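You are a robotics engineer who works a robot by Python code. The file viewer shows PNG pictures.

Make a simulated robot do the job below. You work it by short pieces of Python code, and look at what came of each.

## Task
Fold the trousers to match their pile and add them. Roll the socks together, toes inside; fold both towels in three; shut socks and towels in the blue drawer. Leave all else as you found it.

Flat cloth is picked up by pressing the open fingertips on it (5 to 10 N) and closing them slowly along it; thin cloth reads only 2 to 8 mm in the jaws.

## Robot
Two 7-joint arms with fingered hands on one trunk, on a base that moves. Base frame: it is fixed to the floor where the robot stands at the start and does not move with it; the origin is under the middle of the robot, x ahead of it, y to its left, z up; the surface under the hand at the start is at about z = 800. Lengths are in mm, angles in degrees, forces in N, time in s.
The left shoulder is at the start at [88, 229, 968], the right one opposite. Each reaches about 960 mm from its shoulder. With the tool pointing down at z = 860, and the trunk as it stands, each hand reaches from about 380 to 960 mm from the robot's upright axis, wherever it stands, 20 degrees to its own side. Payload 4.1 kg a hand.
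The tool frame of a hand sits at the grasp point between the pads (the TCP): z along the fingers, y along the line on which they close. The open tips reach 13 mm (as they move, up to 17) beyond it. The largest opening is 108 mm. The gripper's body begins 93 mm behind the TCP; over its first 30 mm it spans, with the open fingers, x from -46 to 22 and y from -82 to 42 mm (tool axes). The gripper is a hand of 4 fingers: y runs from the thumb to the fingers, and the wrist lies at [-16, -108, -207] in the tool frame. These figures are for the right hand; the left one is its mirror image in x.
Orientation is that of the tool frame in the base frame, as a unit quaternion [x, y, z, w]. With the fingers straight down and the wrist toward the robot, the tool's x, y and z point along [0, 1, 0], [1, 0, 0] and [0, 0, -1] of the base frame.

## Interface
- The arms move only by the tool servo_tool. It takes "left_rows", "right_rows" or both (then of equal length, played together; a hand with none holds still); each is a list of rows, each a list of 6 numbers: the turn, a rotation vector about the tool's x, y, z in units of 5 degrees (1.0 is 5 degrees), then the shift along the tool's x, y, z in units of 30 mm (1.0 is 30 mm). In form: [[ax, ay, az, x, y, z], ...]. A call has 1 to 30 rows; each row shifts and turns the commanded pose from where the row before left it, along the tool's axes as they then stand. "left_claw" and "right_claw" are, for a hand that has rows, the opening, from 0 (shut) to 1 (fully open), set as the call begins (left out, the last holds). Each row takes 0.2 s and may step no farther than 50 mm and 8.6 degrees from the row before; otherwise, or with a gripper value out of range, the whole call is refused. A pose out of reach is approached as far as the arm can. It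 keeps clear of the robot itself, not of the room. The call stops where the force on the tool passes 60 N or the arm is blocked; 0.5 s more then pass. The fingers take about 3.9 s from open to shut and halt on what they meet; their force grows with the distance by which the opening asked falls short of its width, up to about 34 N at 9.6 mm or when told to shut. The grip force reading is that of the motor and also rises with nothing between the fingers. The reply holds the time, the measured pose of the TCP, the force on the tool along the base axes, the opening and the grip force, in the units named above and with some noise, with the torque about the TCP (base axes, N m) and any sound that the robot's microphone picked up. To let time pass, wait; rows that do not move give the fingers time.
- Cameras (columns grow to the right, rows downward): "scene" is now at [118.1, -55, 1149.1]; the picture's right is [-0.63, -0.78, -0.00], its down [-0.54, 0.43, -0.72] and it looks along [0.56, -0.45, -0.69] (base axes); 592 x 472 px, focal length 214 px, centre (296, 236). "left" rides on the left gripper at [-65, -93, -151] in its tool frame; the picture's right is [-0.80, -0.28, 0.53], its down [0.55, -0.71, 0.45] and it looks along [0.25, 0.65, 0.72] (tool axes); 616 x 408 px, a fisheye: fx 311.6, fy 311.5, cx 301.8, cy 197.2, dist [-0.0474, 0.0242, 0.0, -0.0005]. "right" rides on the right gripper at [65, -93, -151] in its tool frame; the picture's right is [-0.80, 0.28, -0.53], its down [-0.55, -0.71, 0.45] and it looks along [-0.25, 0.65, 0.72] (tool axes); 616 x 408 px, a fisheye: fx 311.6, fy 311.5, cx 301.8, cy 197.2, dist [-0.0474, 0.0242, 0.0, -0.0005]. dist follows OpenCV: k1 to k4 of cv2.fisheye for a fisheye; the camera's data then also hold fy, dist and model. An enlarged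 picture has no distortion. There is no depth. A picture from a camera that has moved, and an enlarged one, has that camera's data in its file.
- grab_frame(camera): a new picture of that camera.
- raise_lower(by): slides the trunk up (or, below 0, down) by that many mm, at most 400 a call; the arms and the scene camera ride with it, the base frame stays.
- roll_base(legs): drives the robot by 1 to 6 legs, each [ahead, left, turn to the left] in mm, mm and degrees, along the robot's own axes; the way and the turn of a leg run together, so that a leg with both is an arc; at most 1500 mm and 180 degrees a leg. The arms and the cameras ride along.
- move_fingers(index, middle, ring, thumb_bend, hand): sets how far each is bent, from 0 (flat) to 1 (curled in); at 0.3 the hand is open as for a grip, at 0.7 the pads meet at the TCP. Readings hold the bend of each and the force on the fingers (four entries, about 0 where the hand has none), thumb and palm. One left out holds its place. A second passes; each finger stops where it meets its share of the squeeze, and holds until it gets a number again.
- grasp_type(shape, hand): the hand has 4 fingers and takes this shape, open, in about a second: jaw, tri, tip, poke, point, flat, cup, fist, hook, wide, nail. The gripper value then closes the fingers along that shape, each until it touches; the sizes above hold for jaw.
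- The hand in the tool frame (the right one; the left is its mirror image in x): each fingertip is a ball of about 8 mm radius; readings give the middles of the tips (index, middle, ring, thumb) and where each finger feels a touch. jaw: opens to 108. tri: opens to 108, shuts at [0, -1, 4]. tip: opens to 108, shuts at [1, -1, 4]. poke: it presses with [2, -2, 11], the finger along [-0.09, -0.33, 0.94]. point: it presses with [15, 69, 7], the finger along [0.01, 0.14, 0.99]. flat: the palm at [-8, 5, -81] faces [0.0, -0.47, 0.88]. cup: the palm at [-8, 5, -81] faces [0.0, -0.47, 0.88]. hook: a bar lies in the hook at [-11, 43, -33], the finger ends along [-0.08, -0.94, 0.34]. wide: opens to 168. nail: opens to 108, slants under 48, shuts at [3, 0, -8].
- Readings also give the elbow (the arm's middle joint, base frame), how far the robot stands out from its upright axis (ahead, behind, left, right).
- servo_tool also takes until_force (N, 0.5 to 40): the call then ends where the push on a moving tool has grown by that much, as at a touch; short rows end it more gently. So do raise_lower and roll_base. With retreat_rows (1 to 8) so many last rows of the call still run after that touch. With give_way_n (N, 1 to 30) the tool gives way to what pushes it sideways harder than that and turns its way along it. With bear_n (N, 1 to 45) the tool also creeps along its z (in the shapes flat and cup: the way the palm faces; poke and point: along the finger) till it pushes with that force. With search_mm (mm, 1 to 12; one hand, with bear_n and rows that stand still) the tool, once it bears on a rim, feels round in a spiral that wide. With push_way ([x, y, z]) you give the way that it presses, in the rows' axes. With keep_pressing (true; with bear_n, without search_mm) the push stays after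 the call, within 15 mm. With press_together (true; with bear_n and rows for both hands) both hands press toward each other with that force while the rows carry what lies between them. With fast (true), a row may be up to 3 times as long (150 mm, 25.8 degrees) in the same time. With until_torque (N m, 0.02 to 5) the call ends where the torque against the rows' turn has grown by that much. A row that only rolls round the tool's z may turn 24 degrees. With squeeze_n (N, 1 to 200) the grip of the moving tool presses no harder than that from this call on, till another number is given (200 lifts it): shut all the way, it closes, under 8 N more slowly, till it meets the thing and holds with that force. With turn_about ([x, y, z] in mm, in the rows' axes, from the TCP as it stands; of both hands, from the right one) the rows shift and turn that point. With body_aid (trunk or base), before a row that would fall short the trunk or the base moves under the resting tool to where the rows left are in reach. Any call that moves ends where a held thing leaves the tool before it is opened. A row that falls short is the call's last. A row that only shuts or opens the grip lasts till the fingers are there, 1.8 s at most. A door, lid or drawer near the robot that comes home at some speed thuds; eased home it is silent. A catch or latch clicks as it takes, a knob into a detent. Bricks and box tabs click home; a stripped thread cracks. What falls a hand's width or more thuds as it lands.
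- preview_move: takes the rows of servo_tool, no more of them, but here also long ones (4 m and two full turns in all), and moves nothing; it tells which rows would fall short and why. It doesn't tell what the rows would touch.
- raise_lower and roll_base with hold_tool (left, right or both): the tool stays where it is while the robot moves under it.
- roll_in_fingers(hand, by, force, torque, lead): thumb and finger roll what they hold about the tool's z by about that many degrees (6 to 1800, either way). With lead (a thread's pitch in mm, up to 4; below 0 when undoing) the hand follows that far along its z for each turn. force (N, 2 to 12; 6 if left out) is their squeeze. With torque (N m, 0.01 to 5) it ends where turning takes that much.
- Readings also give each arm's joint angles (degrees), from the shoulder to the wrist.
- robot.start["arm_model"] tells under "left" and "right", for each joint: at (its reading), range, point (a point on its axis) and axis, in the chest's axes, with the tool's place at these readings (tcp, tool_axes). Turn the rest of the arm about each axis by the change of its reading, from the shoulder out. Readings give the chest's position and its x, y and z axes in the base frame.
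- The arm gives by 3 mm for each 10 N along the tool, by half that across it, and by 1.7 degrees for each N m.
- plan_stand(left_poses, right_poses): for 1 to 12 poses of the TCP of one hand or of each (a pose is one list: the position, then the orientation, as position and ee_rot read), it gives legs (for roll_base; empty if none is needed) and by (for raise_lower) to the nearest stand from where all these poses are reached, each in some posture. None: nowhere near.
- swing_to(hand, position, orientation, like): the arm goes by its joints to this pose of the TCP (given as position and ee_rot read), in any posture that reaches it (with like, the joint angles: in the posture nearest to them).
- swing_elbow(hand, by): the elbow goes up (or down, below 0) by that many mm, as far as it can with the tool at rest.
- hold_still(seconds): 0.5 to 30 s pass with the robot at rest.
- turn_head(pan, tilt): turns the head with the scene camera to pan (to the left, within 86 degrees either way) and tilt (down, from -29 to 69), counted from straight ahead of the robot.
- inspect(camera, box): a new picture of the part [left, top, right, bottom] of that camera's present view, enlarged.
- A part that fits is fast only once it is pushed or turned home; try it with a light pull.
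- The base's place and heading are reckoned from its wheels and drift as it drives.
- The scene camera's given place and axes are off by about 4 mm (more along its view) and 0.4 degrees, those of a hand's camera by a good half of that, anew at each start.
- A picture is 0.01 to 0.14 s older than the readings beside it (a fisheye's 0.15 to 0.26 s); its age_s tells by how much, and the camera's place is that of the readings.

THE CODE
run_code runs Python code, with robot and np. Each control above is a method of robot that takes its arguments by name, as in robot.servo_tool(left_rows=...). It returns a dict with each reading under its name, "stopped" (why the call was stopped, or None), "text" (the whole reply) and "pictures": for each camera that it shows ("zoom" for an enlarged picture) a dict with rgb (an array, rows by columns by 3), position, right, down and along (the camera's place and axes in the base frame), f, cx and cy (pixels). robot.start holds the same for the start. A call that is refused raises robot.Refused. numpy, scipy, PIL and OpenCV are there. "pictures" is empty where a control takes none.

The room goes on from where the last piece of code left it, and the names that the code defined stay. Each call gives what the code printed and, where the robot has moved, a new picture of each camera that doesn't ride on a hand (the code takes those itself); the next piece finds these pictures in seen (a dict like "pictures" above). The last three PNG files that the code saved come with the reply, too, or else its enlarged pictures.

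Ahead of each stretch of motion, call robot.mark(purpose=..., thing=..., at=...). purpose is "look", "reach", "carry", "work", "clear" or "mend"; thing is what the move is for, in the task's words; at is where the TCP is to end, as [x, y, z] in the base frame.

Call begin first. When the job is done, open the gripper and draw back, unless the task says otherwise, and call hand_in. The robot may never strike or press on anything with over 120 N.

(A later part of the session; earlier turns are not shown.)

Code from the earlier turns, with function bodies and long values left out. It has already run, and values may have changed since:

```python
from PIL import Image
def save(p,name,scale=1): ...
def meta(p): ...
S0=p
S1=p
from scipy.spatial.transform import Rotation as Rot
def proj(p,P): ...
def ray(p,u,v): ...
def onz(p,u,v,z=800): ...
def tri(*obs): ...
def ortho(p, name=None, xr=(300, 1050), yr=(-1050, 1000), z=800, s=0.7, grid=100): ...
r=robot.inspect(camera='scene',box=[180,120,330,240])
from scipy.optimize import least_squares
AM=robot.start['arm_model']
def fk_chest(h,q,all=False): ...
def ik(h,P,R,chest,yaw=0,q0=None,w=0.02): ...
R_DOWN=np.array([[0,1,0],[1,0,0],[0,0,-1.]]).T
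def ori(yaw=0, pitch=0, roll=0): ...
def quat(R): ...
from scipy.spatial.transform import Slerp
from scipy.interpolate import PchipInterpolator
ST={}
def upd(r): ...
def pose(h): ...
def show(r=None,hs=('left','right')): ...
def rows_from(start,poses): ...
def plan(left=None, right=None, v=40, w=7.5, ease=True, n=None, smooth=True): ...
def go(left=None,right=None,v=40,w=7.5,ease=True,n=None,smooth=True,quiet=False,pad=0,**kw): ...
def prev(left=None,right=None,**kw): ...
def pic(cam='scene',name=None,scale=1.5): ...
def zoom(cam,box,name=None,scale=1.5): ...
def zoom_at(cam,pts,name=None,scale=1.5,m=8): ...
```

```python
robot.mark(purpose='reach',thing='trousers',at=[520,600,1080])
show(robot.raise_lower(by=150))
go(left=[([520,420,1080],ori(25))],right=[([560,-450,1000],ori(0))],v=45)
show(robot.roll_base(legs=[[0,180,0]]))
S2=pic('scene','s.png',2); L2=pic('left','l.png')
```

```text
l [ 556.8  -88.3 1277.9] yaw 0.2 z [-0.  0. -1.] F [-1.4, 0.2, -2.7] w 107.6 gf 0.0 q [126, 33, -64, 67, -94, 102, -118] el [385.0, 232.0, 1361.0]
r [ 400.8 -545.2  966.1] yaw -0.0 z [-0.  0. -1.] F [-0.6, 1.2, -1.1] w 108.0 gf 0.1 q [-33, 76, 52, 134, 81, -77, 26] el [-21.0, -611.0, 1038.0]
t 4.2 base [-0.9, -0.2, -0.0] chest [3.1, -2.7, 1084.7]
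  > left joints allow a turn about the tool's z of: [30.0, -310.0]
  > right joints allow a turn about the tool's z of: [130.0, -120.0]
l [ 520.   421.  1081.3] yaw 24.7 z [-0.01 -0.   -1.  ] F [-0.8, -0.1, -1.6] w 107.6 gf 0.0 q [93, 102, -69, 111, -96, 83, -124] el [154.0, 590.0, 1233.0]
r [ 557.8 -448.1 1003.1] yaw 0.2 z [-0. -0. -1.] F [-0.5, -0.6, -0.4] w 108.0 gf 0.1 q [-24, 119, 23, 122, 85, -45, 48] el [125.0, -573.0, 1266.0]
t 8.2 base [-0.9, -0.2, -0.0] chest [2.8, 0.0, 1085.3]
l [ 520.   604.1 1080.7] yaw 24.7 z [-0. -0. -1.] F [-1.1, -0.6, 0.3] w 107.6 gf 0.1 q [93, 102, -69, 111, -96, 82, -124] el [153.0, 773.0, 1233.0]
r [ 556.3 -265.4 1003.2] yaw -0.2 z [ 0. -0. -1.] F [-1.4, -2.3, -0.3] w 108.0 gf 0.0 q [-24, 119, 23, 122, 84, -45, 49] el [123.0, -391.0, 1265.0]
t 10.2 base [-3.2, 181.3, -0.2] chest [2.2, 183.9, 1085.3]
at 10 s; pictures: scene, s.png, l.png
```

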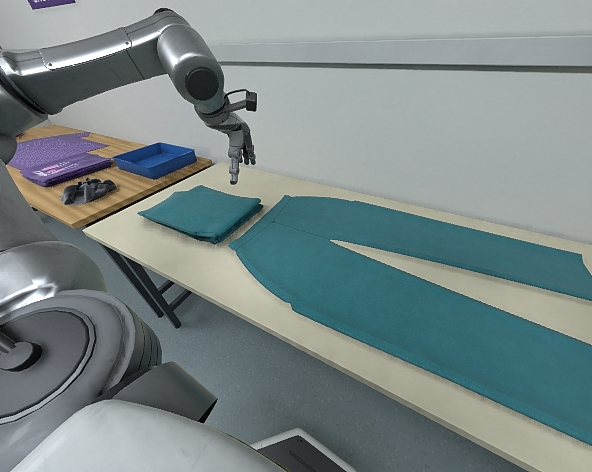

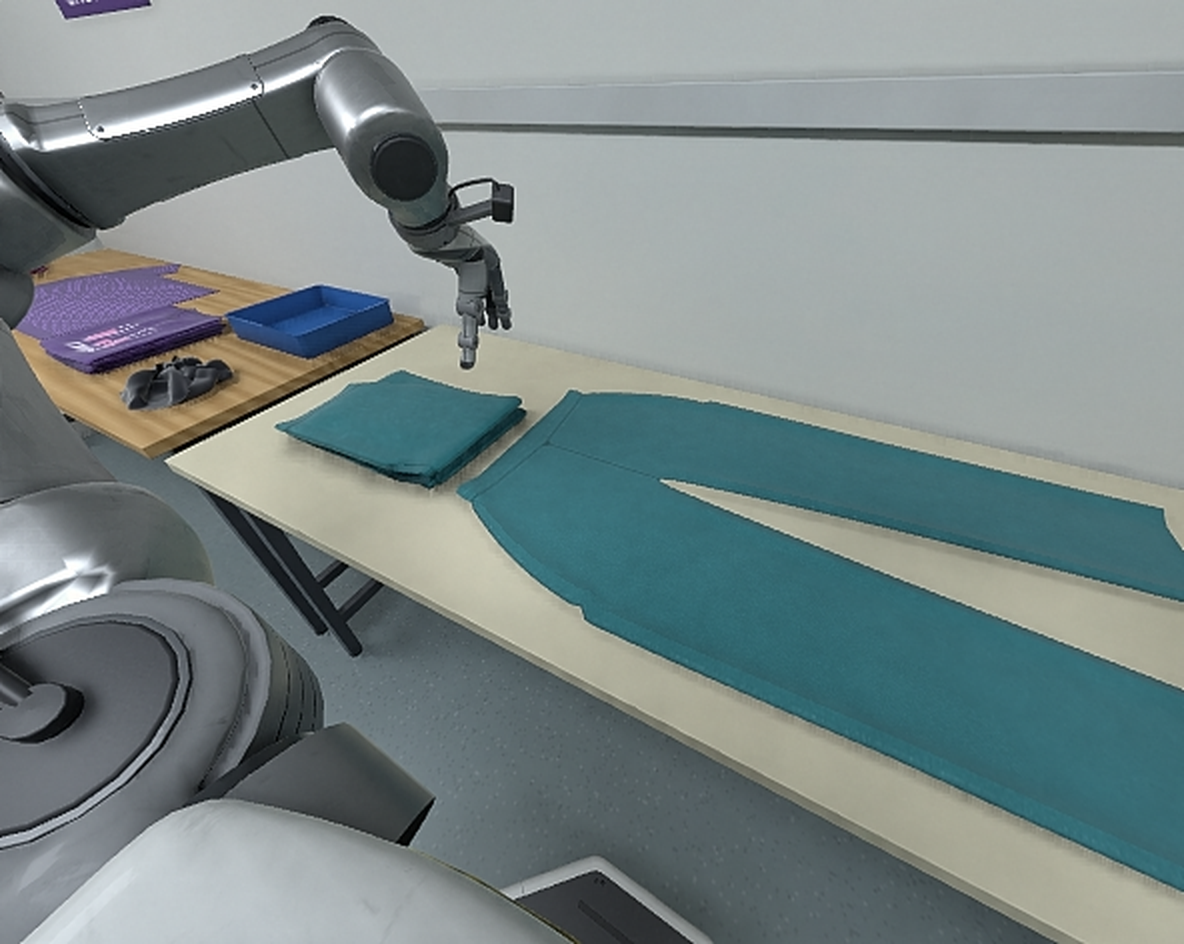

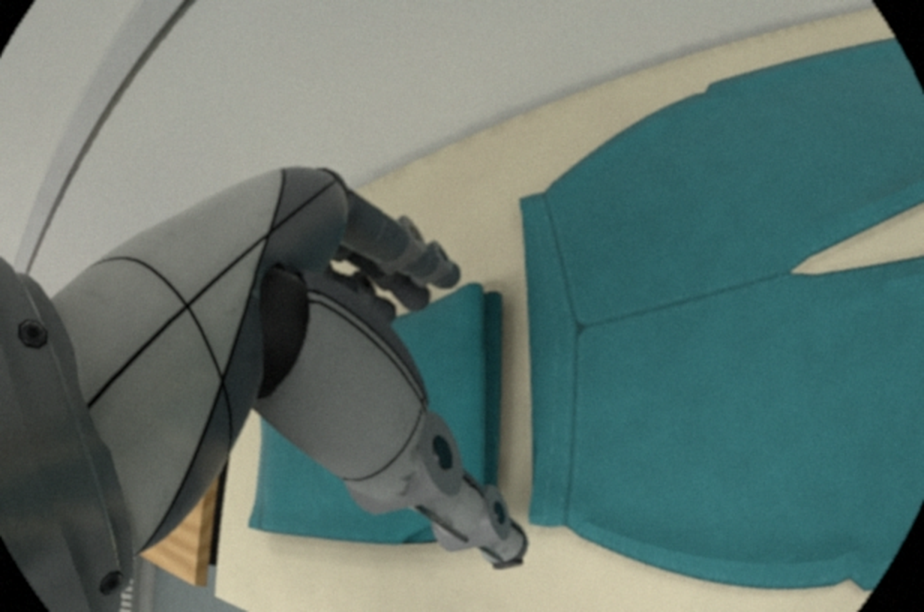

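```python
Zp=zoom('scene',[130,170,275,260],'z0.png',2)
Zp2=zoom('scene',[135,205,235,255],'z1.png',2)
ortho(Zp,'o.png',xr=(350,900),yr=(650,1300),z=835,s=1.6,grid=50);
```

```text
at 10 s; pictures: z0.png, z1.png, o.png
```

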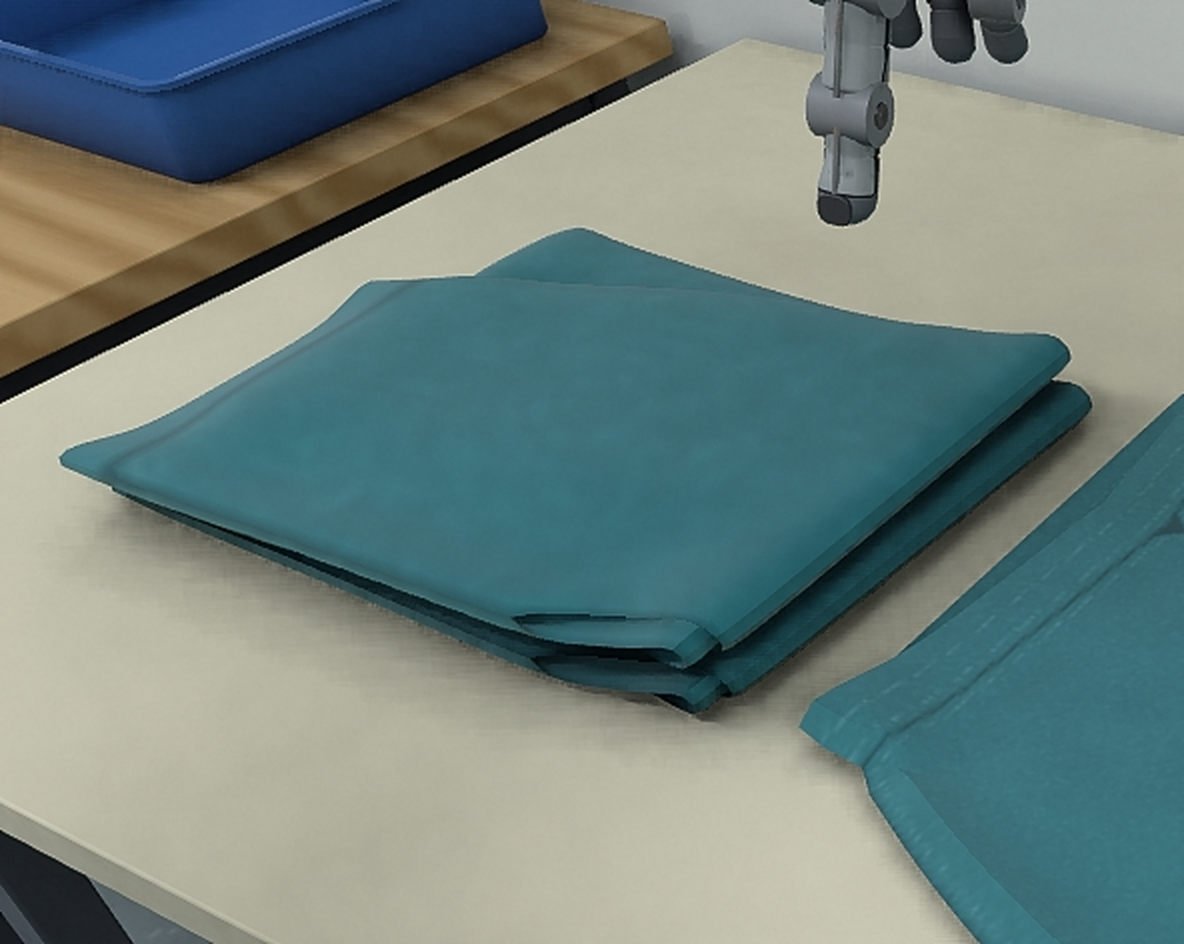

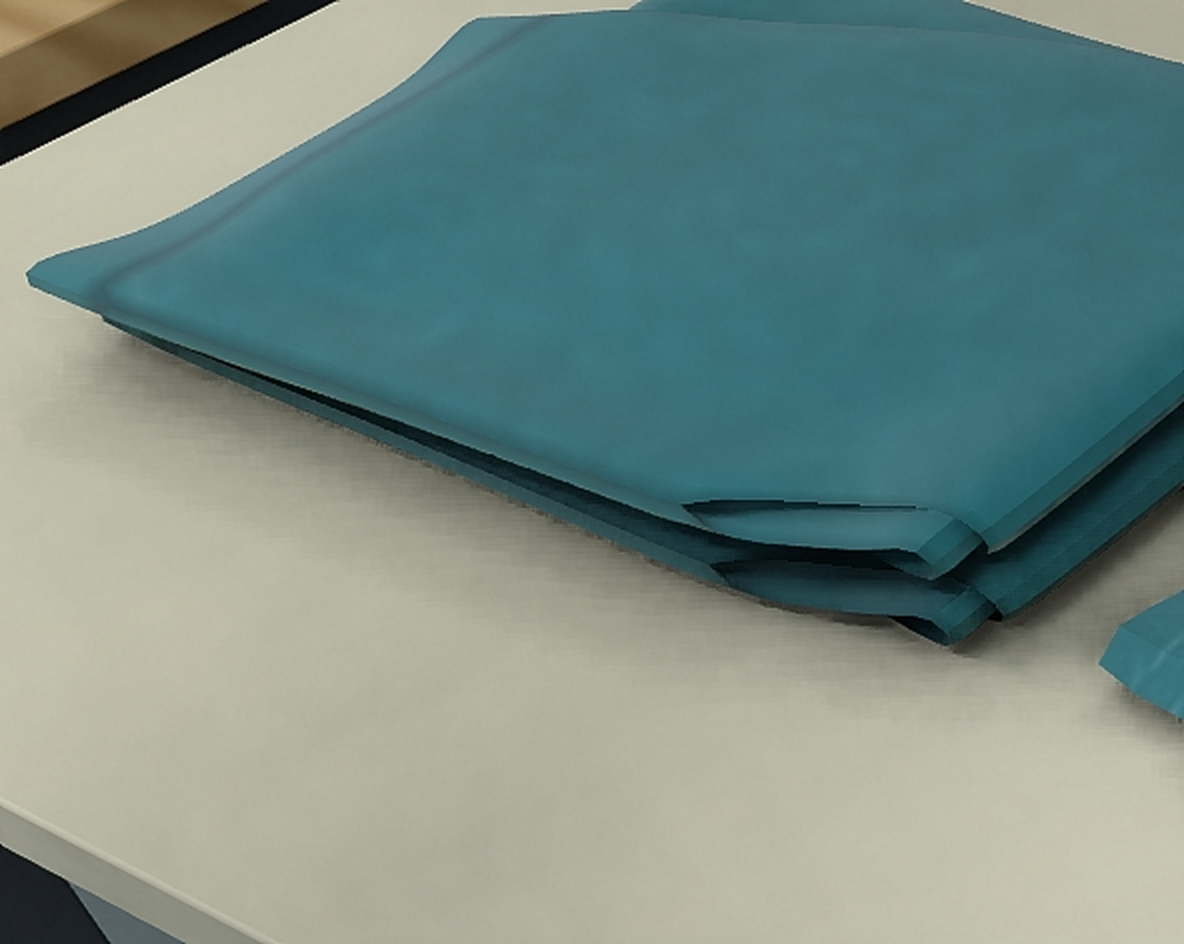

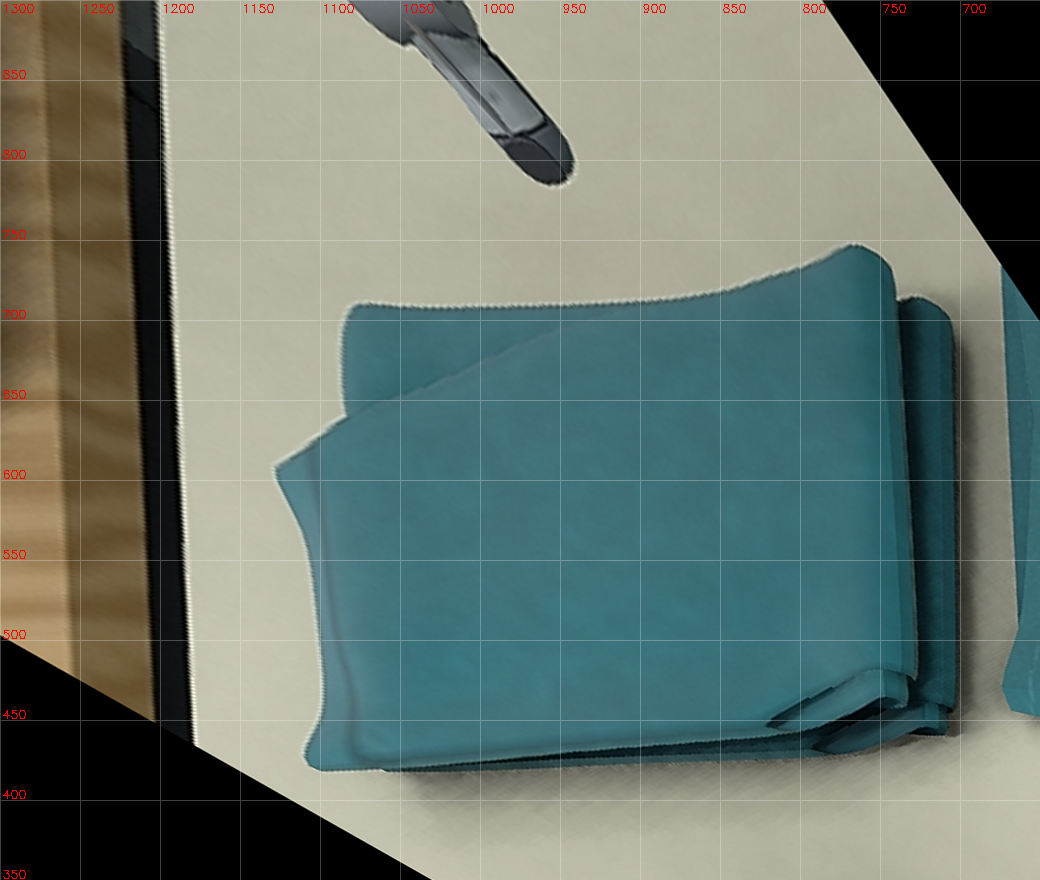

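```python
ortho(S2,'o0.png',xr=(0,1150),yr=(-450,850),z=803,s=0.9);
R2=pic('right','r.png')
ortho(L2,'o1.png',xr=(300,1150),yr=(100,1200),z=803,s=1.1);
print(meta(S2))
for x in (960,1000):
  print(robot.plan_stand(left_poses=[[x-60,600,812]+quat(ori(0)),[450,600,815]+quat(ori(0,30))],right_poses=[[x,-280,812]+quat(ori(0)),[450,-300,815]+quat(ori(0,30))])['text'])
```

```text
{'position': array([ 127.3,  226.7, 1304.6]), 'right': array([ 4.975e-01, -8.674e-01, -5.000e-04]), 'down': array([-0.5602, -0.3209, -0.7636]), 'along': array([ 0.6623,  0.3802, -0.6456]), 'f': 214.2, 'cx': 296.0, 'cy': 236.0, 'age_s': 0.091}
legs: [[225.0, -75.0, 0.0]]
by: 0.0
legs: [[300.0, -75.0, 0.0]]
by: 0.0
at 10 s; pictures: scene, o0.png, r.png, o1.png
```

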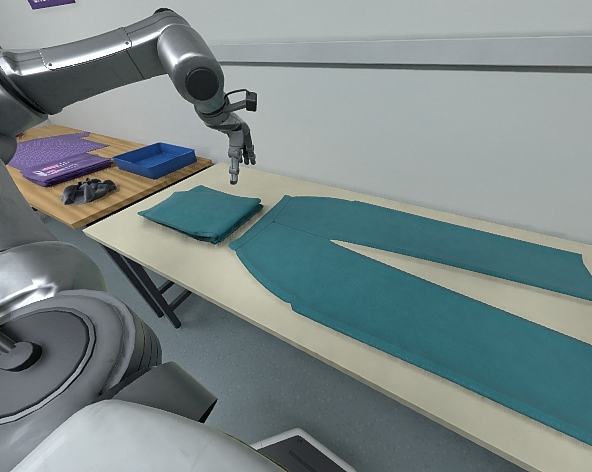

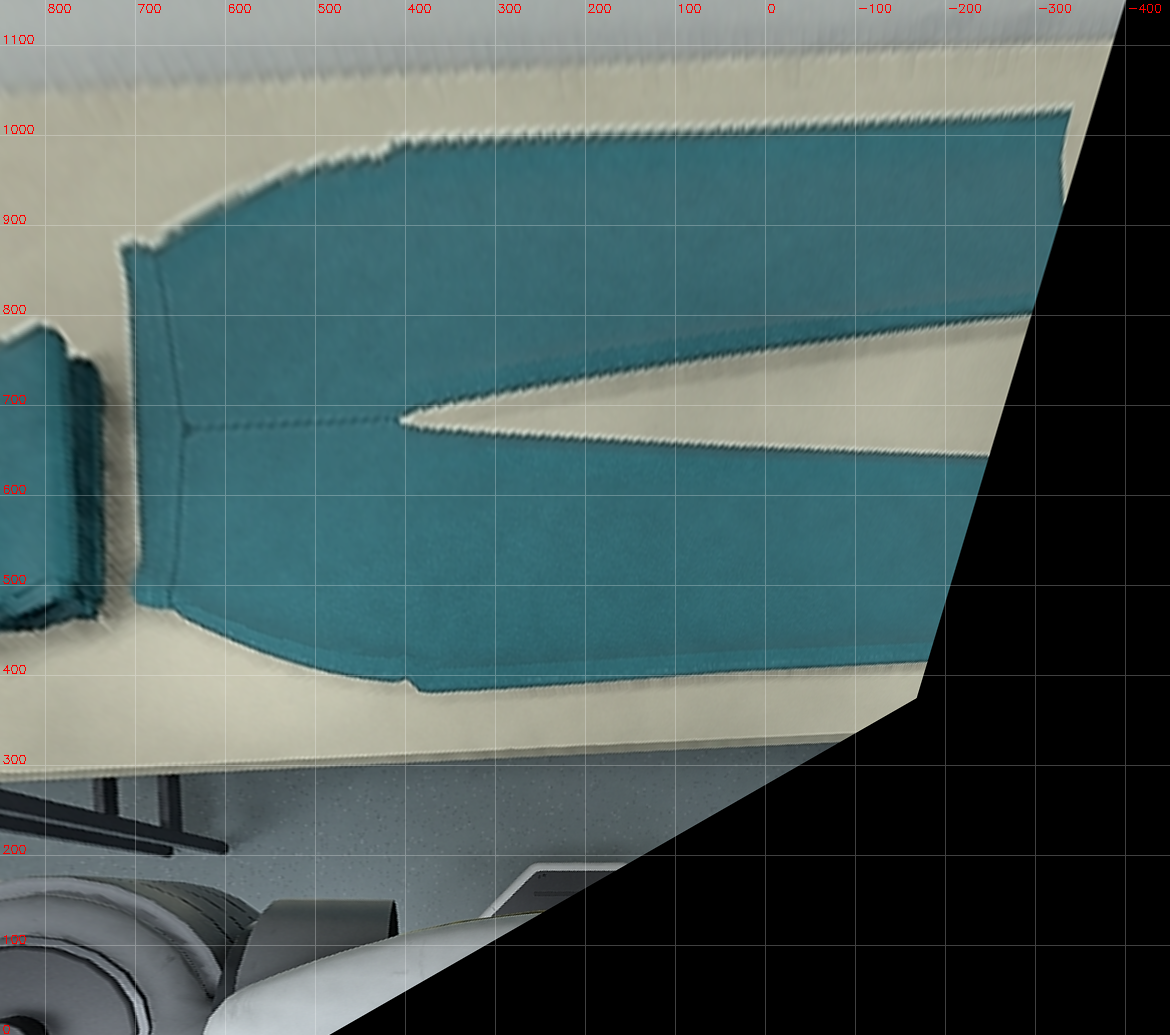

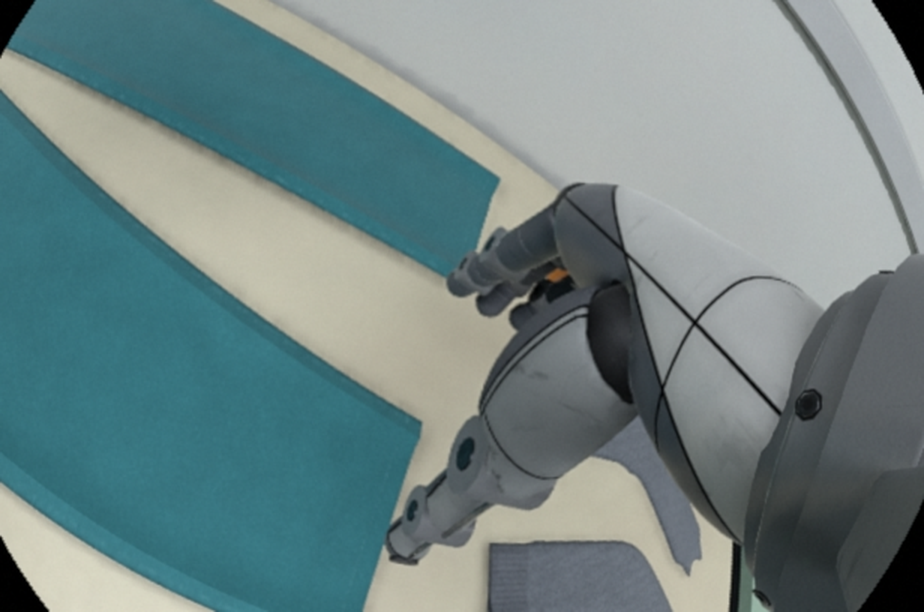

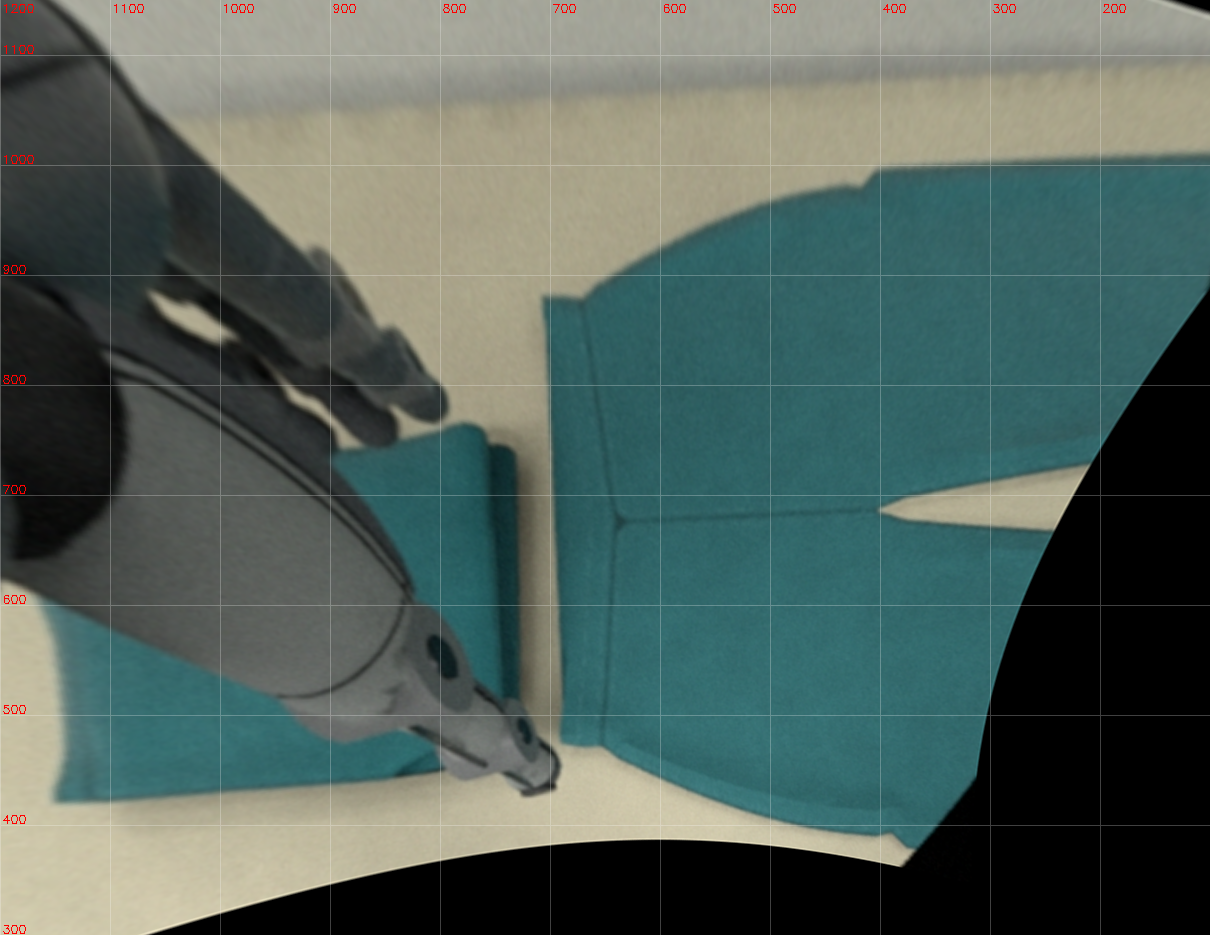

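```python
TH=2.5; EU=np.array([np.cos(np.radians(TH)),np.sin(np.radians(TH)),0]); EV=np.array([-EU[1],EU[0],0]); EZ=np.array([0,0,1.]); O=np.array([686.,400,0])
def T(u,v,z): return O+u*EU+v*EV+z*EZ
def UV(P): d=np.array(P,float)-O; return np.array([d@EU,d@EV,d[2]]).round(1)
def orthoT(p,name=None,ur=(-420,420),vr=(-800,400),z=803,s=1.0,grid=50):
    q=dict(p); M=np.array([EU,EV,EZ])
    q['position']=M@(np.asarray(p['position'])-O)
    for k in('right','down','along'): q[k]=M@np.asarray(p[k])
    return ortho(q,name,ur,vr,z,s,grid)
robot.mark(purpose='reach',thing='trousers',at=T(203,187,815).tolist())
show(robot.roll_base(legs=[[140,-30,0]]))
go(left=[(T(195,187,880),ori(18))],right=[(T(255,-712,880),ori(TH))],left_claw=.52,right_claw=.52,v=40)
L3=pic('left','l.png'); R3=pic('right','r.png')
a=orthoT(L3,None,ur=(50,400),vr=(0,350),s=1.6); b=orthoT(R3,None,ur=(50,400),vr=(-850,-500),s=1.6)
Image.fromarray(np.hstack([a,b])).save('o.png')
print(ST['left_fingertips'],ST['right_fingertips'])
```

```text
l [ 659.7  572.4 1080.2] yaw 24.8 z [-0. -0. -1.] F [-1.5, 0.1, 0.2] w 107.6 gf 0.0 q [93, 102, -69, 111, -96, 82, -124] el [291.0, 741.0, 1233.0]
r [ 697.9 -296.8 1001.9] yaw 0.2 z [-0. -0. -1.] F [-2.2, -0.1, -1.2] w 108.0 gf 0.1 q [-24, 119, 23, 122, 84, -44, 49] el [264.0, -422.0, 1265.0]
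t 12.0 base [136.2, 146.1, -0.0] chest [142.7, 151.3, 1085.2]
  > right hand out of reach, approached as far as the arm can: row 6 (row 6: joint 1, 2 at its end (1 is at the shoulder); short by 31.0 mm and 0.0 degrees)
  > left joints allow a turn about the tool's z of: [20.0, -140.0]
  > right joints allow a turn about the tool's z of: [10.0, 0.0]
l [813.4 588.5 935.6] yaw 20.0 z [ 0. -0. -1.] F [-1.4, -0.7, -0.3] w 56.4 gf 0.0 q [79, 84, -75, 90, -106, 62, -130] el [407.0, 718.0, 1178.0]
r [ 866.3 -300.   926.4] yaw 1.3 z [ 0.  0. -1.] F [-0.2, -0.5, -0.9] w 55.8 gf 0.0 q [-66, 146, 45, 86, 103, -25, 34] el [434.0, -329.0, 1264.0]
t 14.4 base [136.0, 146.2, -0.0] chest [142.9, 151.4, 1085.4]
[[-8.5, 36.5, 4.5], [9.9, 35.3, 3.9], [26.8, 36.0, -0.1], [2.9, -35.7, 3.1]] [[9.4, 34.4, 3.9], [-10.7, 36.4, 4.3], [-26.6, 36.0, -0.5], [-3.2, -35.4, 3.5]]
at 14 s; pictures: scene, l.png, r.png, o.png
```

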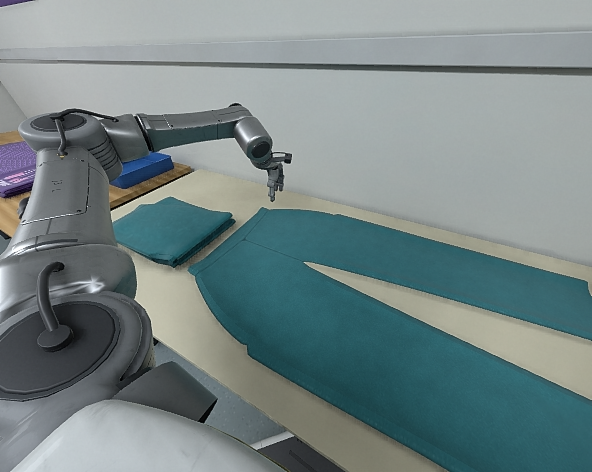

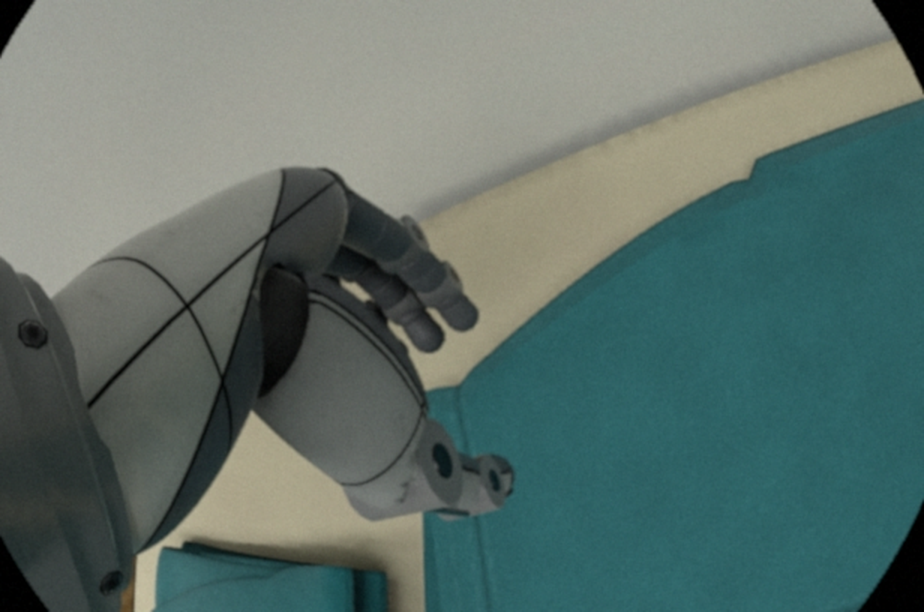

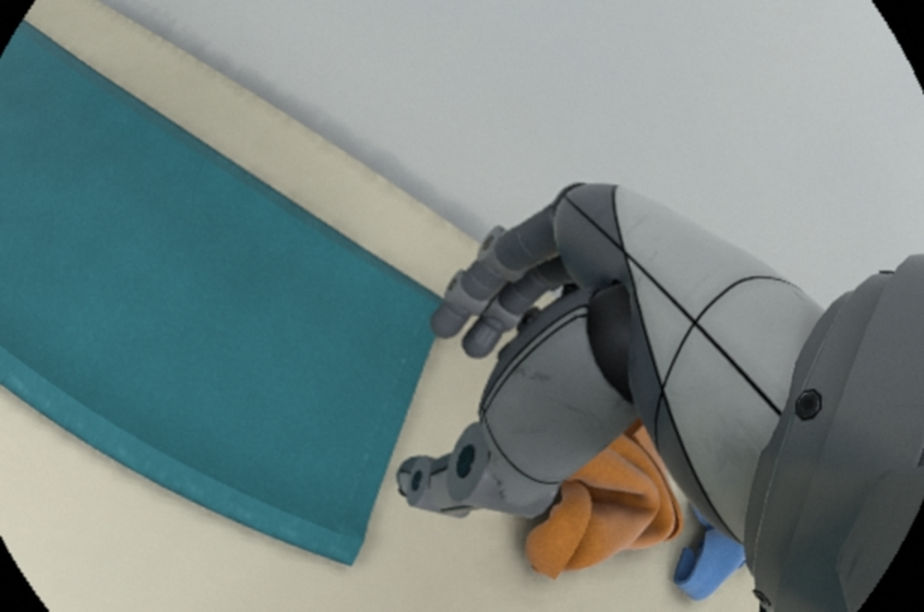

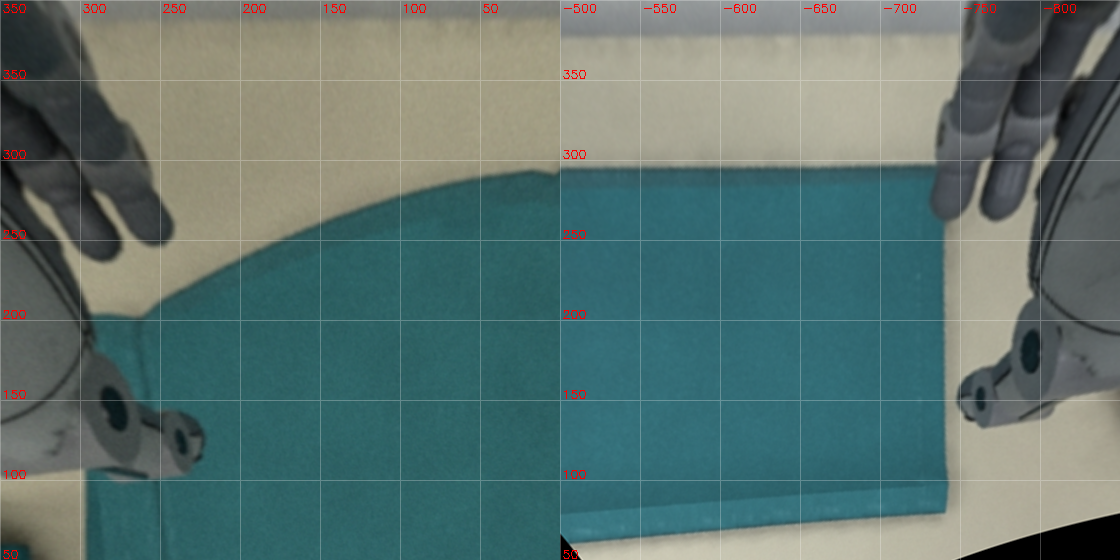

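```python
def chestpose(): return np.array(ST['chest position']),ST['robot x, y, heading'][2]
def swivel(h,P,R,chest=None,yaw=0,seeds=60):
    if chest is None: chest,yaw=chestpose()
    rg=np.array(AM[h]['range']); rs=np.random.RandomState(0); out=[]
    for i in range(seeds):
        q,e,el=ik(h,P,R,chest,yaw,q0=rs.uniform(rg[:,0],rg[:,1]),w=0.003)
        if e<1: out.append((el[2],q.astype(int).tolist(),el.tolist(),int(np.minimum(q-rg[:,0],rg[:,1]-q).min())))
    return sorted(out)
for P in (pose('right')[0],T(255,-712,812)):
    print(P)
    for s in swivel('right',P,ori(TH),seeds=80):
        if s[1][4]>0: print('  ',s[1:])
```

```text
[ 866.3 -300.   926.4]
   ([48, 29, 15, 87, 24, -103, -4], [525.0, -231.0, 903.0], 12)
   ([47, 32, 11, 88, 28, -102, 0], [517.0, -250.0, 904.0], 13)
   ([45, 37, 6, 89, 34, -99, 5], [503.0, -279.0, 912.0], 16)
   ([57, 16, 33, 83, 2, -106, -22], [564.0, -147.0, 919.0], 9)
   ([57, 16, 33, 83, 2, -106, -22], [564.0, -146.0, 919.0], 9)
   ([44, 43, 0, 90, 41, -95, 10], [489.0, -308.0, 924.0], 20)
   ([62, 10, 64, 86, 163, 105, 128], [576.0, -115.0, 935.0], 1)
   ([62, 10, 64, 86, 163, 105, 128], [576.0, -115.0, 935.0], 1)
   ([62, 10, 64, 86, 163, 105, 128], [576.0, -115.0, 935.0], 1)
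   ([43, 47, -5, 91, 46, -91, 14], [478.0, -330.0, 939.0], 24)
   ([43, 49, -8, 91, 48, -90, 16], [473.0, -339.0, 946.0], 25)
   ([44, 56, -15, 92, 54, -84, 21], [459.0, -364.0, 973.0], 31)
   ([45, 58, -19, 92, 56, -82, 22], [454.0, -373.0, 985.0], 33)
   ([73, 4, 81, 90, 147, 99, 114], [597.0, -59.0, 986.0], 16)
   ([45, 59, -19, 92, 56, -81, 23], [453.0, -375.0, 987.0], 34)
   ([46, 62, -24, 93, 59, -78, 25], [448.0, -384.0, 1003.0], 37)
   ([78, 3, 88, 91, 142, 96, 109], [603.0, -42.0, 1012.0], 19)
   ([48, 65, -29, 93, 62, -74, 27], [442.0, -394.0, 1024.0], 41)
   ([51, 70, -37, 94, 66, -69, 30], [436.0, -403.0, 1051.0], 46)
   ([86, 2, 98, 92, 134, 90, 102], [609.0, -24.0, 1055.0], 25)
   ([88, 2, 102, 92, 132, 88, 100], [610.0, -19.0, 1071.0], 25)
   ([57, 75, -50, 94, 70, -62, 33], [430.0, -410.0, 1089.0], 50)
   ([71, 80, -71, 95, 75, -52, 36], [427.0, -409.0, 1142.0], 49)
   ([73, 80, -74, 95, 76, -51, 37], [427.0, -408.0, 1150.0], 49)
   ([101, 6, 120, 94, 121, 76, 91], [608.0, -13.0, 1152.0], 27)
   ([79, 81, -83, 95, 78, -47, 38], [427.0, -405.0, 1169.0], 49)
   ([85, 81, -92, 95, 80, -43, 39], [429.0, -399.0, 1187.0], 49)
   ([107, 9, 129, 94, 116, 68, 87], [602.0, -22.0, 1195.0], 18)
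   ([117, 19, 146, 94, 106, 52, 80], [581.0, -62.0, 1272.0], 1)
   ([117, 19, 146, 94, 106, 52, 80], [581.0, -62.0, 1272.0], 1)
   ([117, 19, 146, 94, 106, 52, 80], [581.0, -62.0, 1272.0], 1)
   ([117, 19, 146, 94, 106, 52, 80], [581.0, -62.0, 1272.0], 1)
   ([117, 19, 146, 94, 106, 52, 80], [581.0, -62.0, 1272.0], 1)
   ([117, 19, 146, 94, 106, 52, 80], [581.0, -62.0, 1272.0], 1)
   ([119, 70, -146, 94, 98, -18, 40], [457.0, -326.0, 1299.0], 1)
[ 971.81430031 -300.19938999  812.        ]
   ([54, 29, 5, 53, 26, -74, -8], [551.0, -216.0, 936.0], 41)
   ([55, 28, 7, 52, 24, -74, -9], [553.0, -211.0, 936.0], 41)
   ([54, 31, -1, 54, 30, -73, -5], [546.0, -229.0, 937.0], 42)
   ([54, 31, 1, 54, 29, -73, -5], [547.0, -226.0, 937.0], 42)
   ([53, 34, -6, 55, 35, -71, -2], [542.0, -242.0, 941.0], 44)
   ([59, 21, 23, 49, 10, -75, -18], [569.0, -172.0, 943.0], 40)
   ([59, 21, 26, 49, 8, -75, -19], [572.0, -168.0, 945.0], 40)
   ([60, 20, 27, 48, 7, -75, -19], [573.0, -165.0, 946.0], 40)
   ([60, 19, 29, 48, 5, -75, -20], [575.0, -161.0, 948.0], 40)
   ([53, 38, -14, 56, 41, -69, 2], [535.0, -261.0, 949.0], 46)
   ([61, 19, 32, 47, 3, -75, -22], [577.0, -156.0, 951.0], 40)
   ([63, 16, 68, 51, 163, 75, 132], [578.0, -152.0, 951.0], 1)
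   ([63, 16, 68, 51, 163, 75, 132], [578.0, -152.0, 951.0], 1)
   ([63, 16, 68, 51, 163, 75, 132], [578.0, -152.0, 951.0], 1)
   ([62, 18, 34, 47, 1, -75, -23], [579.0, -153.0, 953.0], 40)
   ([53, 40, -19, 57, 45, -67, 4], [532.0, -271.0, 955.0], 48)
   ([53, 42, -23, 57, 48, -66, 6], [529.0, -280.0, 961.0], 49)
   ([69, 13, 83, 54, 151, 73, 124], [591.0, -123.0, 973.0], 13)
   ([55, 46, -34, 59, 55, -61, 11], [524.0, -299.0, 981.0], 54)
   ([55, 47, -34, 59, 56, -61, 11], [524.0, -300.0, 982.0], 54)
   ([55, 47, -35, 59, 56, -61, 11], [524.0, -301.0, 984.0], 54)
   ([58, 51, -46, 60, 63, -56, 15], [521.0, -315.0, 1007.0], 58)
   ([59, 52, -47, 60, 64, -55, 15], [521.0, -316.0, 1010.0], 58)
   ([59, 52, -48, 60, 64, -55, 16], [521.0, -317.0, 1012.0], 58)
   ([77, 11, 102, 57, 137, 68, 115], [605.0, -98.0, 1015.0], 27)
   ([79, 11, 106, 58, 135, 67, 113], [607.0, -96.0, 1022.0], 29)
   ([80, 11, 109, 58, 133, 65, 112], [608.0, -94.0, 1030.0], 31)
   ([62, 55, -58, 61, 70, -50, 18], [521.0, -324.0, 1034.0], 59)
   ([83, 12, 114, 59, 129, 63, 109], [611.0, -92.0, 1044.0], 33)
   ([84, 12, 118, 59, 126, 61, 108], [613.0, -91.0, 1055.0], 29)
   ([67, 57, -71, 62, 77, -45, 21], [523.0, -327.0, 1061.0], 60)
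   ([93, 18, 140, 61, 111, 50, 99], [615.0, -105.0, 1114.0], 7)
   ([81, 58, -101, 62, 95, -32, 23], [537.0, -313.0, 1123.0], 46)
   ([95, 21, 146, 61, 106, 46, 98], [614.0, -114.0, 1131.0], 1)
   ([95, 21, 146, 61, 106, 46, 98], [614.0, -114.0, 1131.0], 1)
   ([95, 21, 146, 61, 106, 46, 98], [614.0, -114.0, 1131.0], 1)
   ([95, 21, 146, 61, 106, 46, 98], [614.0, -114.0, 1131.0], 1)
   ([95, 21, 146, 61, 106, 46, 98], [614.0, -114.0, 1131.0], 1)
   ([91, 52, -146, 48, 4, 23, 139], [556.0, -281.0, 1152.0], 1)
   ([91, 52, -146, 48, 4, 23, 139], [556.0, -281.0, 1152.0], 1)
   ([94, 52, -129, 58, 129, -21, 8], [562.0, -265.0, 1170.0], 18)
   ([97, 46, -141, 52, 156, -21, -9], [577.0, -233.0, 1178.0], 6)
at 14 s; pictures: none, as the robot has not moved
```

```python
def fk(h,q):
    c,yaw=chestpose(); C=Rot.from_euler('z',yaw,degrees=True).as_matrix(); Tt,A,pts=fk_chest(h,q,True)
    return C@Tt+c,C@A,pts@C.T+c
qa=np.array(ST['right_joint angles'])
print(fk('right',qa)[0])
for tgt,q0 in ((T(255,-712,900),[58,55,-48,62,66,-60,17]),(T(200,-712,930),[60,70,-55,85,70,-60,30]),(T(200,-712,930),[45,50,-10,85,50,-80,20])):
    qb,e,el=ik('right',tgt,ori(TH),*chestpose(),q0=np.array(q0,float)); print(qb,e,el)
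    for s in np.linspace(0,1,9):
        P,A,pts=fk('right',qa+(qb-qa)*s); print('   ',P.round(0),A[:,2].round(2),pts[3].round(0))
```

```text
[ 864.88087093 -298.66240242  932.62200704]
[ 65.  55. -47.  63.  67. -63.  16.] 0.0 [ 525. -324. 1054.]
    [ 865. -299.  933.] [ 0.01 -0.   -1.  ] [ 436. -326. 1266.]
    [ 831. -457. 1055.] [ 0.15 -0.14 -0.98] [ 358. -367. 1294.]
    [ 758. -586. 1110.] [ 0.21 -0.19 -0.96] [ 288. -407. 1278.]
    [ 694. -670. 1088.] [ 0.22 -0.17 -0.96] [ 245. -441. 1228.]
    [ 675. -699. 1013.] [ 0.21 -0.07 -0.98] [ 241. -462. 1158.]
    [ 713. -666.  926.] [ 0.17  0.05 -0.98] [ 280. -464. 1089.]
    [ 795. -577.  866.] [ 0.1   0.13 -0.99] [ 353. -443. 1042.]
    [ 891. -447.  857.] [ 0.03  0.12 -0.99] [ 442. -395. 1029.]
    [ 972. -295.  901.] [-0. -0. -1.] [ 526. -323. 1055.]
[ 64.  68. -54.  81.  72. -61.  26.] 0.0 [ 473. -379. 1091.]
    [ 865. -299.  933.] [ 0.01 -0.   -1.  ] [ 436. -326. 1266.]
    [ 831. -433. 1038.] [ 0.11 -0.13 -0.99] [ 365. -361. 1297.]
    [ 769. -541. 1089.] [ 0.16 -0.17 -0.97] [ 299. -396. 1292.]
    [ 714. -611. 1080.] [ 0.17 -0.14 -0.97] [ 254. -428. 1254.]
    [ 693. -636. 1027.] [ 0.17 -0.06 -0.98] [ 241. -452. 1198.]
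    [ 718. -610.  961.] [ 0.14  0.04 -0.99] [ 265. -463. 1139.]
    [ 778. -537.  912.] [ 0.08  0.11 -0.99] [ 320. -456. 1093.]
    [ 852. -429.  899.] [ 0.02  0.1  -0.99] [ 395. -428. 1074.]
    [ 917. -302.  926.] [-0.  0. -1.] [ 473. -379. 1089.]
[ 52.  50. -16.  78.  50. -83.  13.] 0.0 [ 504. -326.  983.]
    [ 865. -299.  933.] [ 0.01 -0.   -1.  ] [ 436. -326. 1266.]
    [ 830. -438. 1049.] [ 0.13 -0.15 -0.98] [ 358. -370. 1290.]
    [ 762. -552. 1108.] [ 0.17 -0.22 -0.96] [ 287. -411. 1272.]
    [ 700. -631. 1100.] [ 0.18 -0.21 -0.96] [ 241. -444. 1220.]
    [ 673. -662. 1044.] [ 0.16 -0.14 -0.98] [ 232. -464. 1147.]
    [ 695. -642.  971.] [ 0.12 -0.05 -0.99] [ 263. -466. 1071.]
    [ 760. -570.  915.] [ 0.08  0.03 -1.  ] [ 328. -445. 1011.]
    [ 843. -453.  901.] [ 0.03  0.05 -1.  ] [ 415. -398.  980.]
    [ 917. -304.  936.] [ 0.01 -0.01 -1.  ] [ 504. -327.  986.]
at 14 s; pictures: none, as the robot has not moved
```

```python
robot.mark(purpose='mend',thing='trousers',at=T(205,-706,925).tolist())
try:
    show(robot.swing_to(hand='right',position=T(205,-706,925).tolist(),orientation=quat(ori(TH)),like=[52,55,-25,80,56,-76,18]))
except robot.Refused as e: print('refused',e)
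```

```text
l [813.8 588.6 936.3] yaw 20.0 z [ 0. -0. -1.] F [-1.1, -1.4, -0.9] w 56.4 gf 0.0 q [81, 84, -77, 90, -106, 61, -130] el [407.0, 717.0, 1183.0]
r [ 922.1 -296.2  924.4] yaw 2.3 z [-0.  0. -1.] F [-0.5, -1.2, 0.0] w 56.0 gf 0.0 q [54, 55, -25, 79, 56, -78, 19] el [494.0, -346.0, 1004.0]
t 19.0 base [136.0, 146.2, -0.0] chest [143.3, 151.4, 1085.1]
at 19 s; pictures: scene
```

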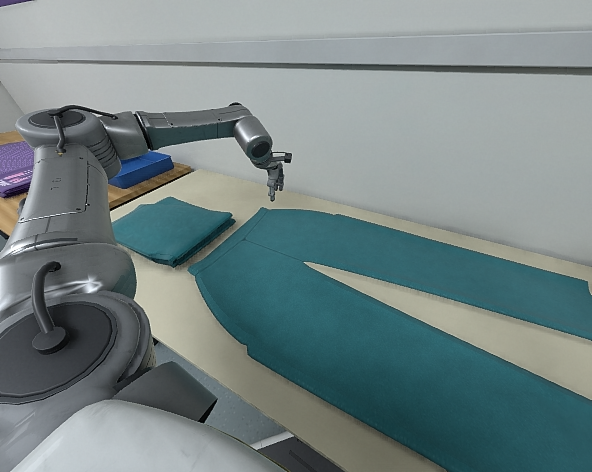

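```python
def go(left=None,right=None,v=40,w=7.5,ease=True,n=None,smooth=True,quiet=False,pad=0,check=True,**kw):
    pl=plan(left,right,v,w,ease,n,smooth)
    for k in pl: pl[k]=pl[k]+[[0]*6]*pad
    N=len(next(iter(pl.values()))); parts=int(np.ceil(N/30)); per=int(np.ceil(N/parts))
    for i in range(0,N,per):
        seg={k:x[i:i+per] for k,x in pl.items()}
        if check:
            t=robot.preview_move(**seg)['text']
            if 'every row is in reach' not in t or 'short' in t: raise RuntimeError('preview (part %d): '%i+t)
        r=robot.servo_tool(**seg,**kw); upd(r)
        if r.get('stopped'): break
    if not quiet or r.get('stopped'): show(r,[k[:-5] for k in pl])
    return r
def still(hs,n,**kw):
    r=robot.servo_tool(**{h+'_rows':[[0]*6]*n for h in hs},**kw); show(r,hs)
    for h in hs: print('   ',h,'finger forces',ST[h+'_finger forces'],'tips',ST[h+'_fingertips'])
    return r
B=('left','right')
robot.mark(purpose='reach',thing='trousers',at=T(195,187,815).tolist())
go(left=[(T(195,187,865),ori(20)),(T(195,187,824),ori(20))],right=[(T(252,-703,865),ori(TH)),(T(252,-703,824),ori(TH))],v=28)
still(B,5,bear_n=7)
pic('left','l.png');pic('right','r.png');
```

```text
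> left joints allow a turn about the tool's z of: [20.0, -110.0]
  > right joints allow a turn about the tool's z of: [80.0, -30.0]
l [871.1 595.9 824.1] yaw 20.0 z [ 0. -0. -1.] F [-2.1, -1.2, -1.1] w 56.4 gf 0.1 q [72, 73, -79, 75, -110, 51, -131] el [461.0, 691.0, 1124.0]
r [ 968.4 -291.6  824.6] yaw 2.8 z [ 0. -0. -1.] F [-0.4, -0.2, -0.9] w 56.0 gf 0.0 q [54, 46, -29, 63, 52, -66, 12] el [519.0, -303.0, 973.0]
t 21.6 base [136.0, 146.2, -0.0] chest [143.8, 151.5, 1085.1]
  > left joints allow a turn about the tool's z of: [20.0, -110.0]
  > right joints allow a turn about the tool's z of: [80.0, -30.0]
l [871.7 596.  813.7] yaw 20.0 z [ 0. -0. -1.] F [-1.3, 0.3, 7.1] w 56.2 gf 0.1 q [72, 72, -79, 75, -110, 50, -130] el [464.0, 690.0, 1119.0]
r [ 968.  -292.   814.1] yaw 2.8 z [ 0.01 -0.   -1.  ] F [-0.4, -1.6, 5.6] w 56.0 gf 0.0 q [53, 46, -29, 62, 51, -64, 12] el [518.0, -301.0, 967.0]
t 22.9 base [136.0, 146.2, -0.0] chest [142.1, 151.4, 1085.4]
    left finger forces [0.0, 0.0, 0.0, 0.0, 0.0, 0.1] tips [[-9.4, 35.2, 3.6], [9.9, 35.3, 3.9], [26.8, 36.0, -0.1], [2.9, -35.7, 3.1]]
    right finger forces [0.0, 0.0, 0.0, 0.1, 0.0, 0.1] tips [[9.4, 34.4, 3.9], [-10.7, 36.4, 4.3], [-26.6, 36.0, -0.5], [-3.2, -35.4, 3.5]]
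at 23 s; pictures: scene, l.png, r.png
```

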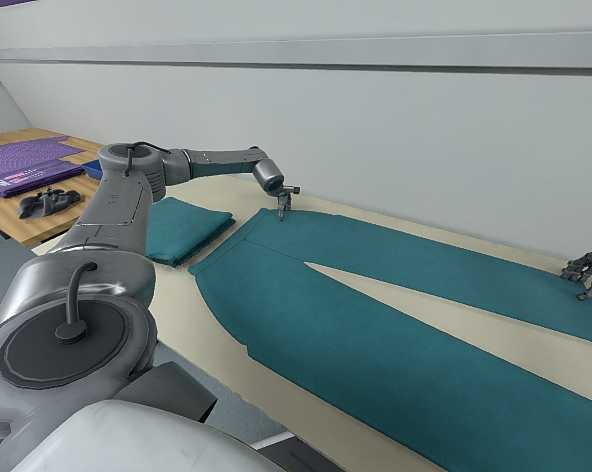

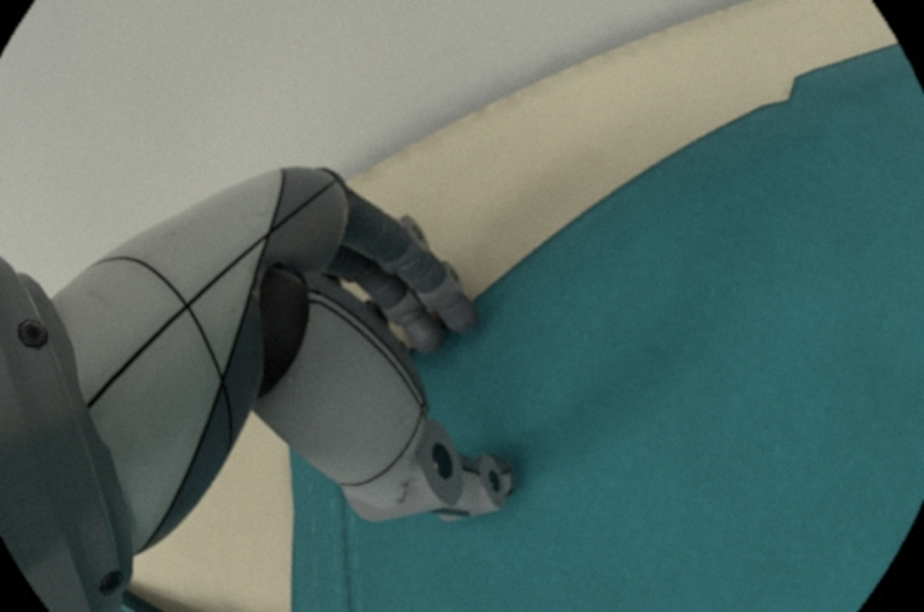

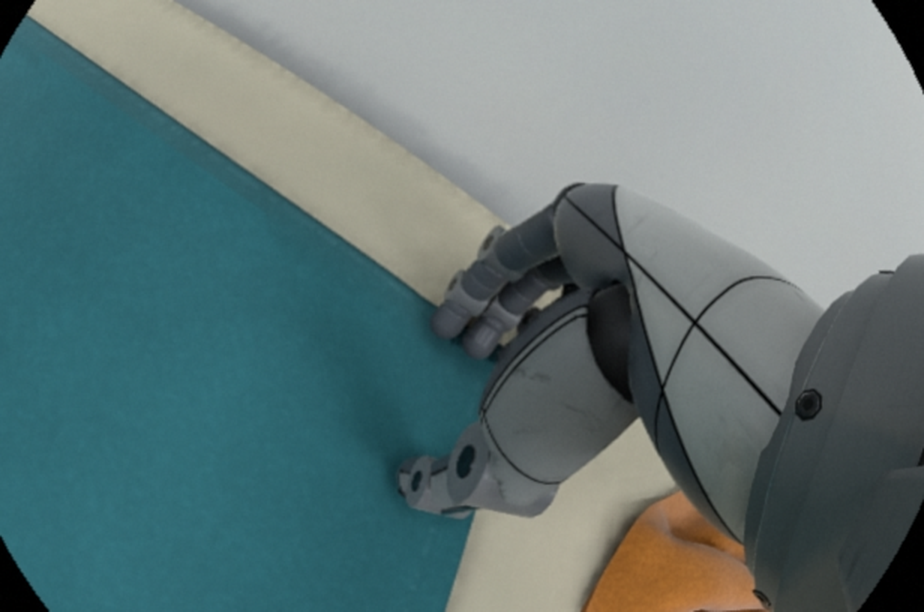

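```python
still(B,12,bear_n=7,left_claw=0,right_claw=0)
pic('left','l.png');pic('right','r.png');
```

```text
> left joints allow a turn about the tool's z of: [20.0, -110.0]
  > right joints allow a turn about the tool's z of: [80.0, -30.0]
l [870.7 595.2 813.4] yaw 20.0 z [-0. -0. -1.] F [-2.9, 0.0, 7.1] w 0.0 gf 34.3 q [72, 72, -79, 74, -110, 50, -131] el [464.0, 689.0, 1118.0]
r [ 967.8 -291.9  814.2] yaw 2.8 z [ 0.01 -0.   -1.  ] F [-1.2, 0.2, 7.5] w 0.0 gf 34.4 q [53, 45, -29, 62, 51, -64, 12] el [519.0, -300.0, 968.0]
t 28.4 base [136.0, 146.2, -0.0] chest [141.3, 151.5, 1085.2]
    left finger forces [0.0, 0.0, 0.0, 0.1, 0.0, 0.1] tips [[-8.0, -4.0, 2.8], [8.3, -3.7, 3.0], [27.3, 0.0, 0.9], [0.0, -17.8, 2.7]]
    right finger forces [0.1, 0.0, 0.0, 0.0, 0.1, 0.1] tips [[9.2, 0.8, 3.6], [-13.0, 0.2, 2.2], [-27.2, 0.3, -0.4], [0.6, -10.8, 3.2]]
at 28 s; pictures: scene, l.png, r.png
```

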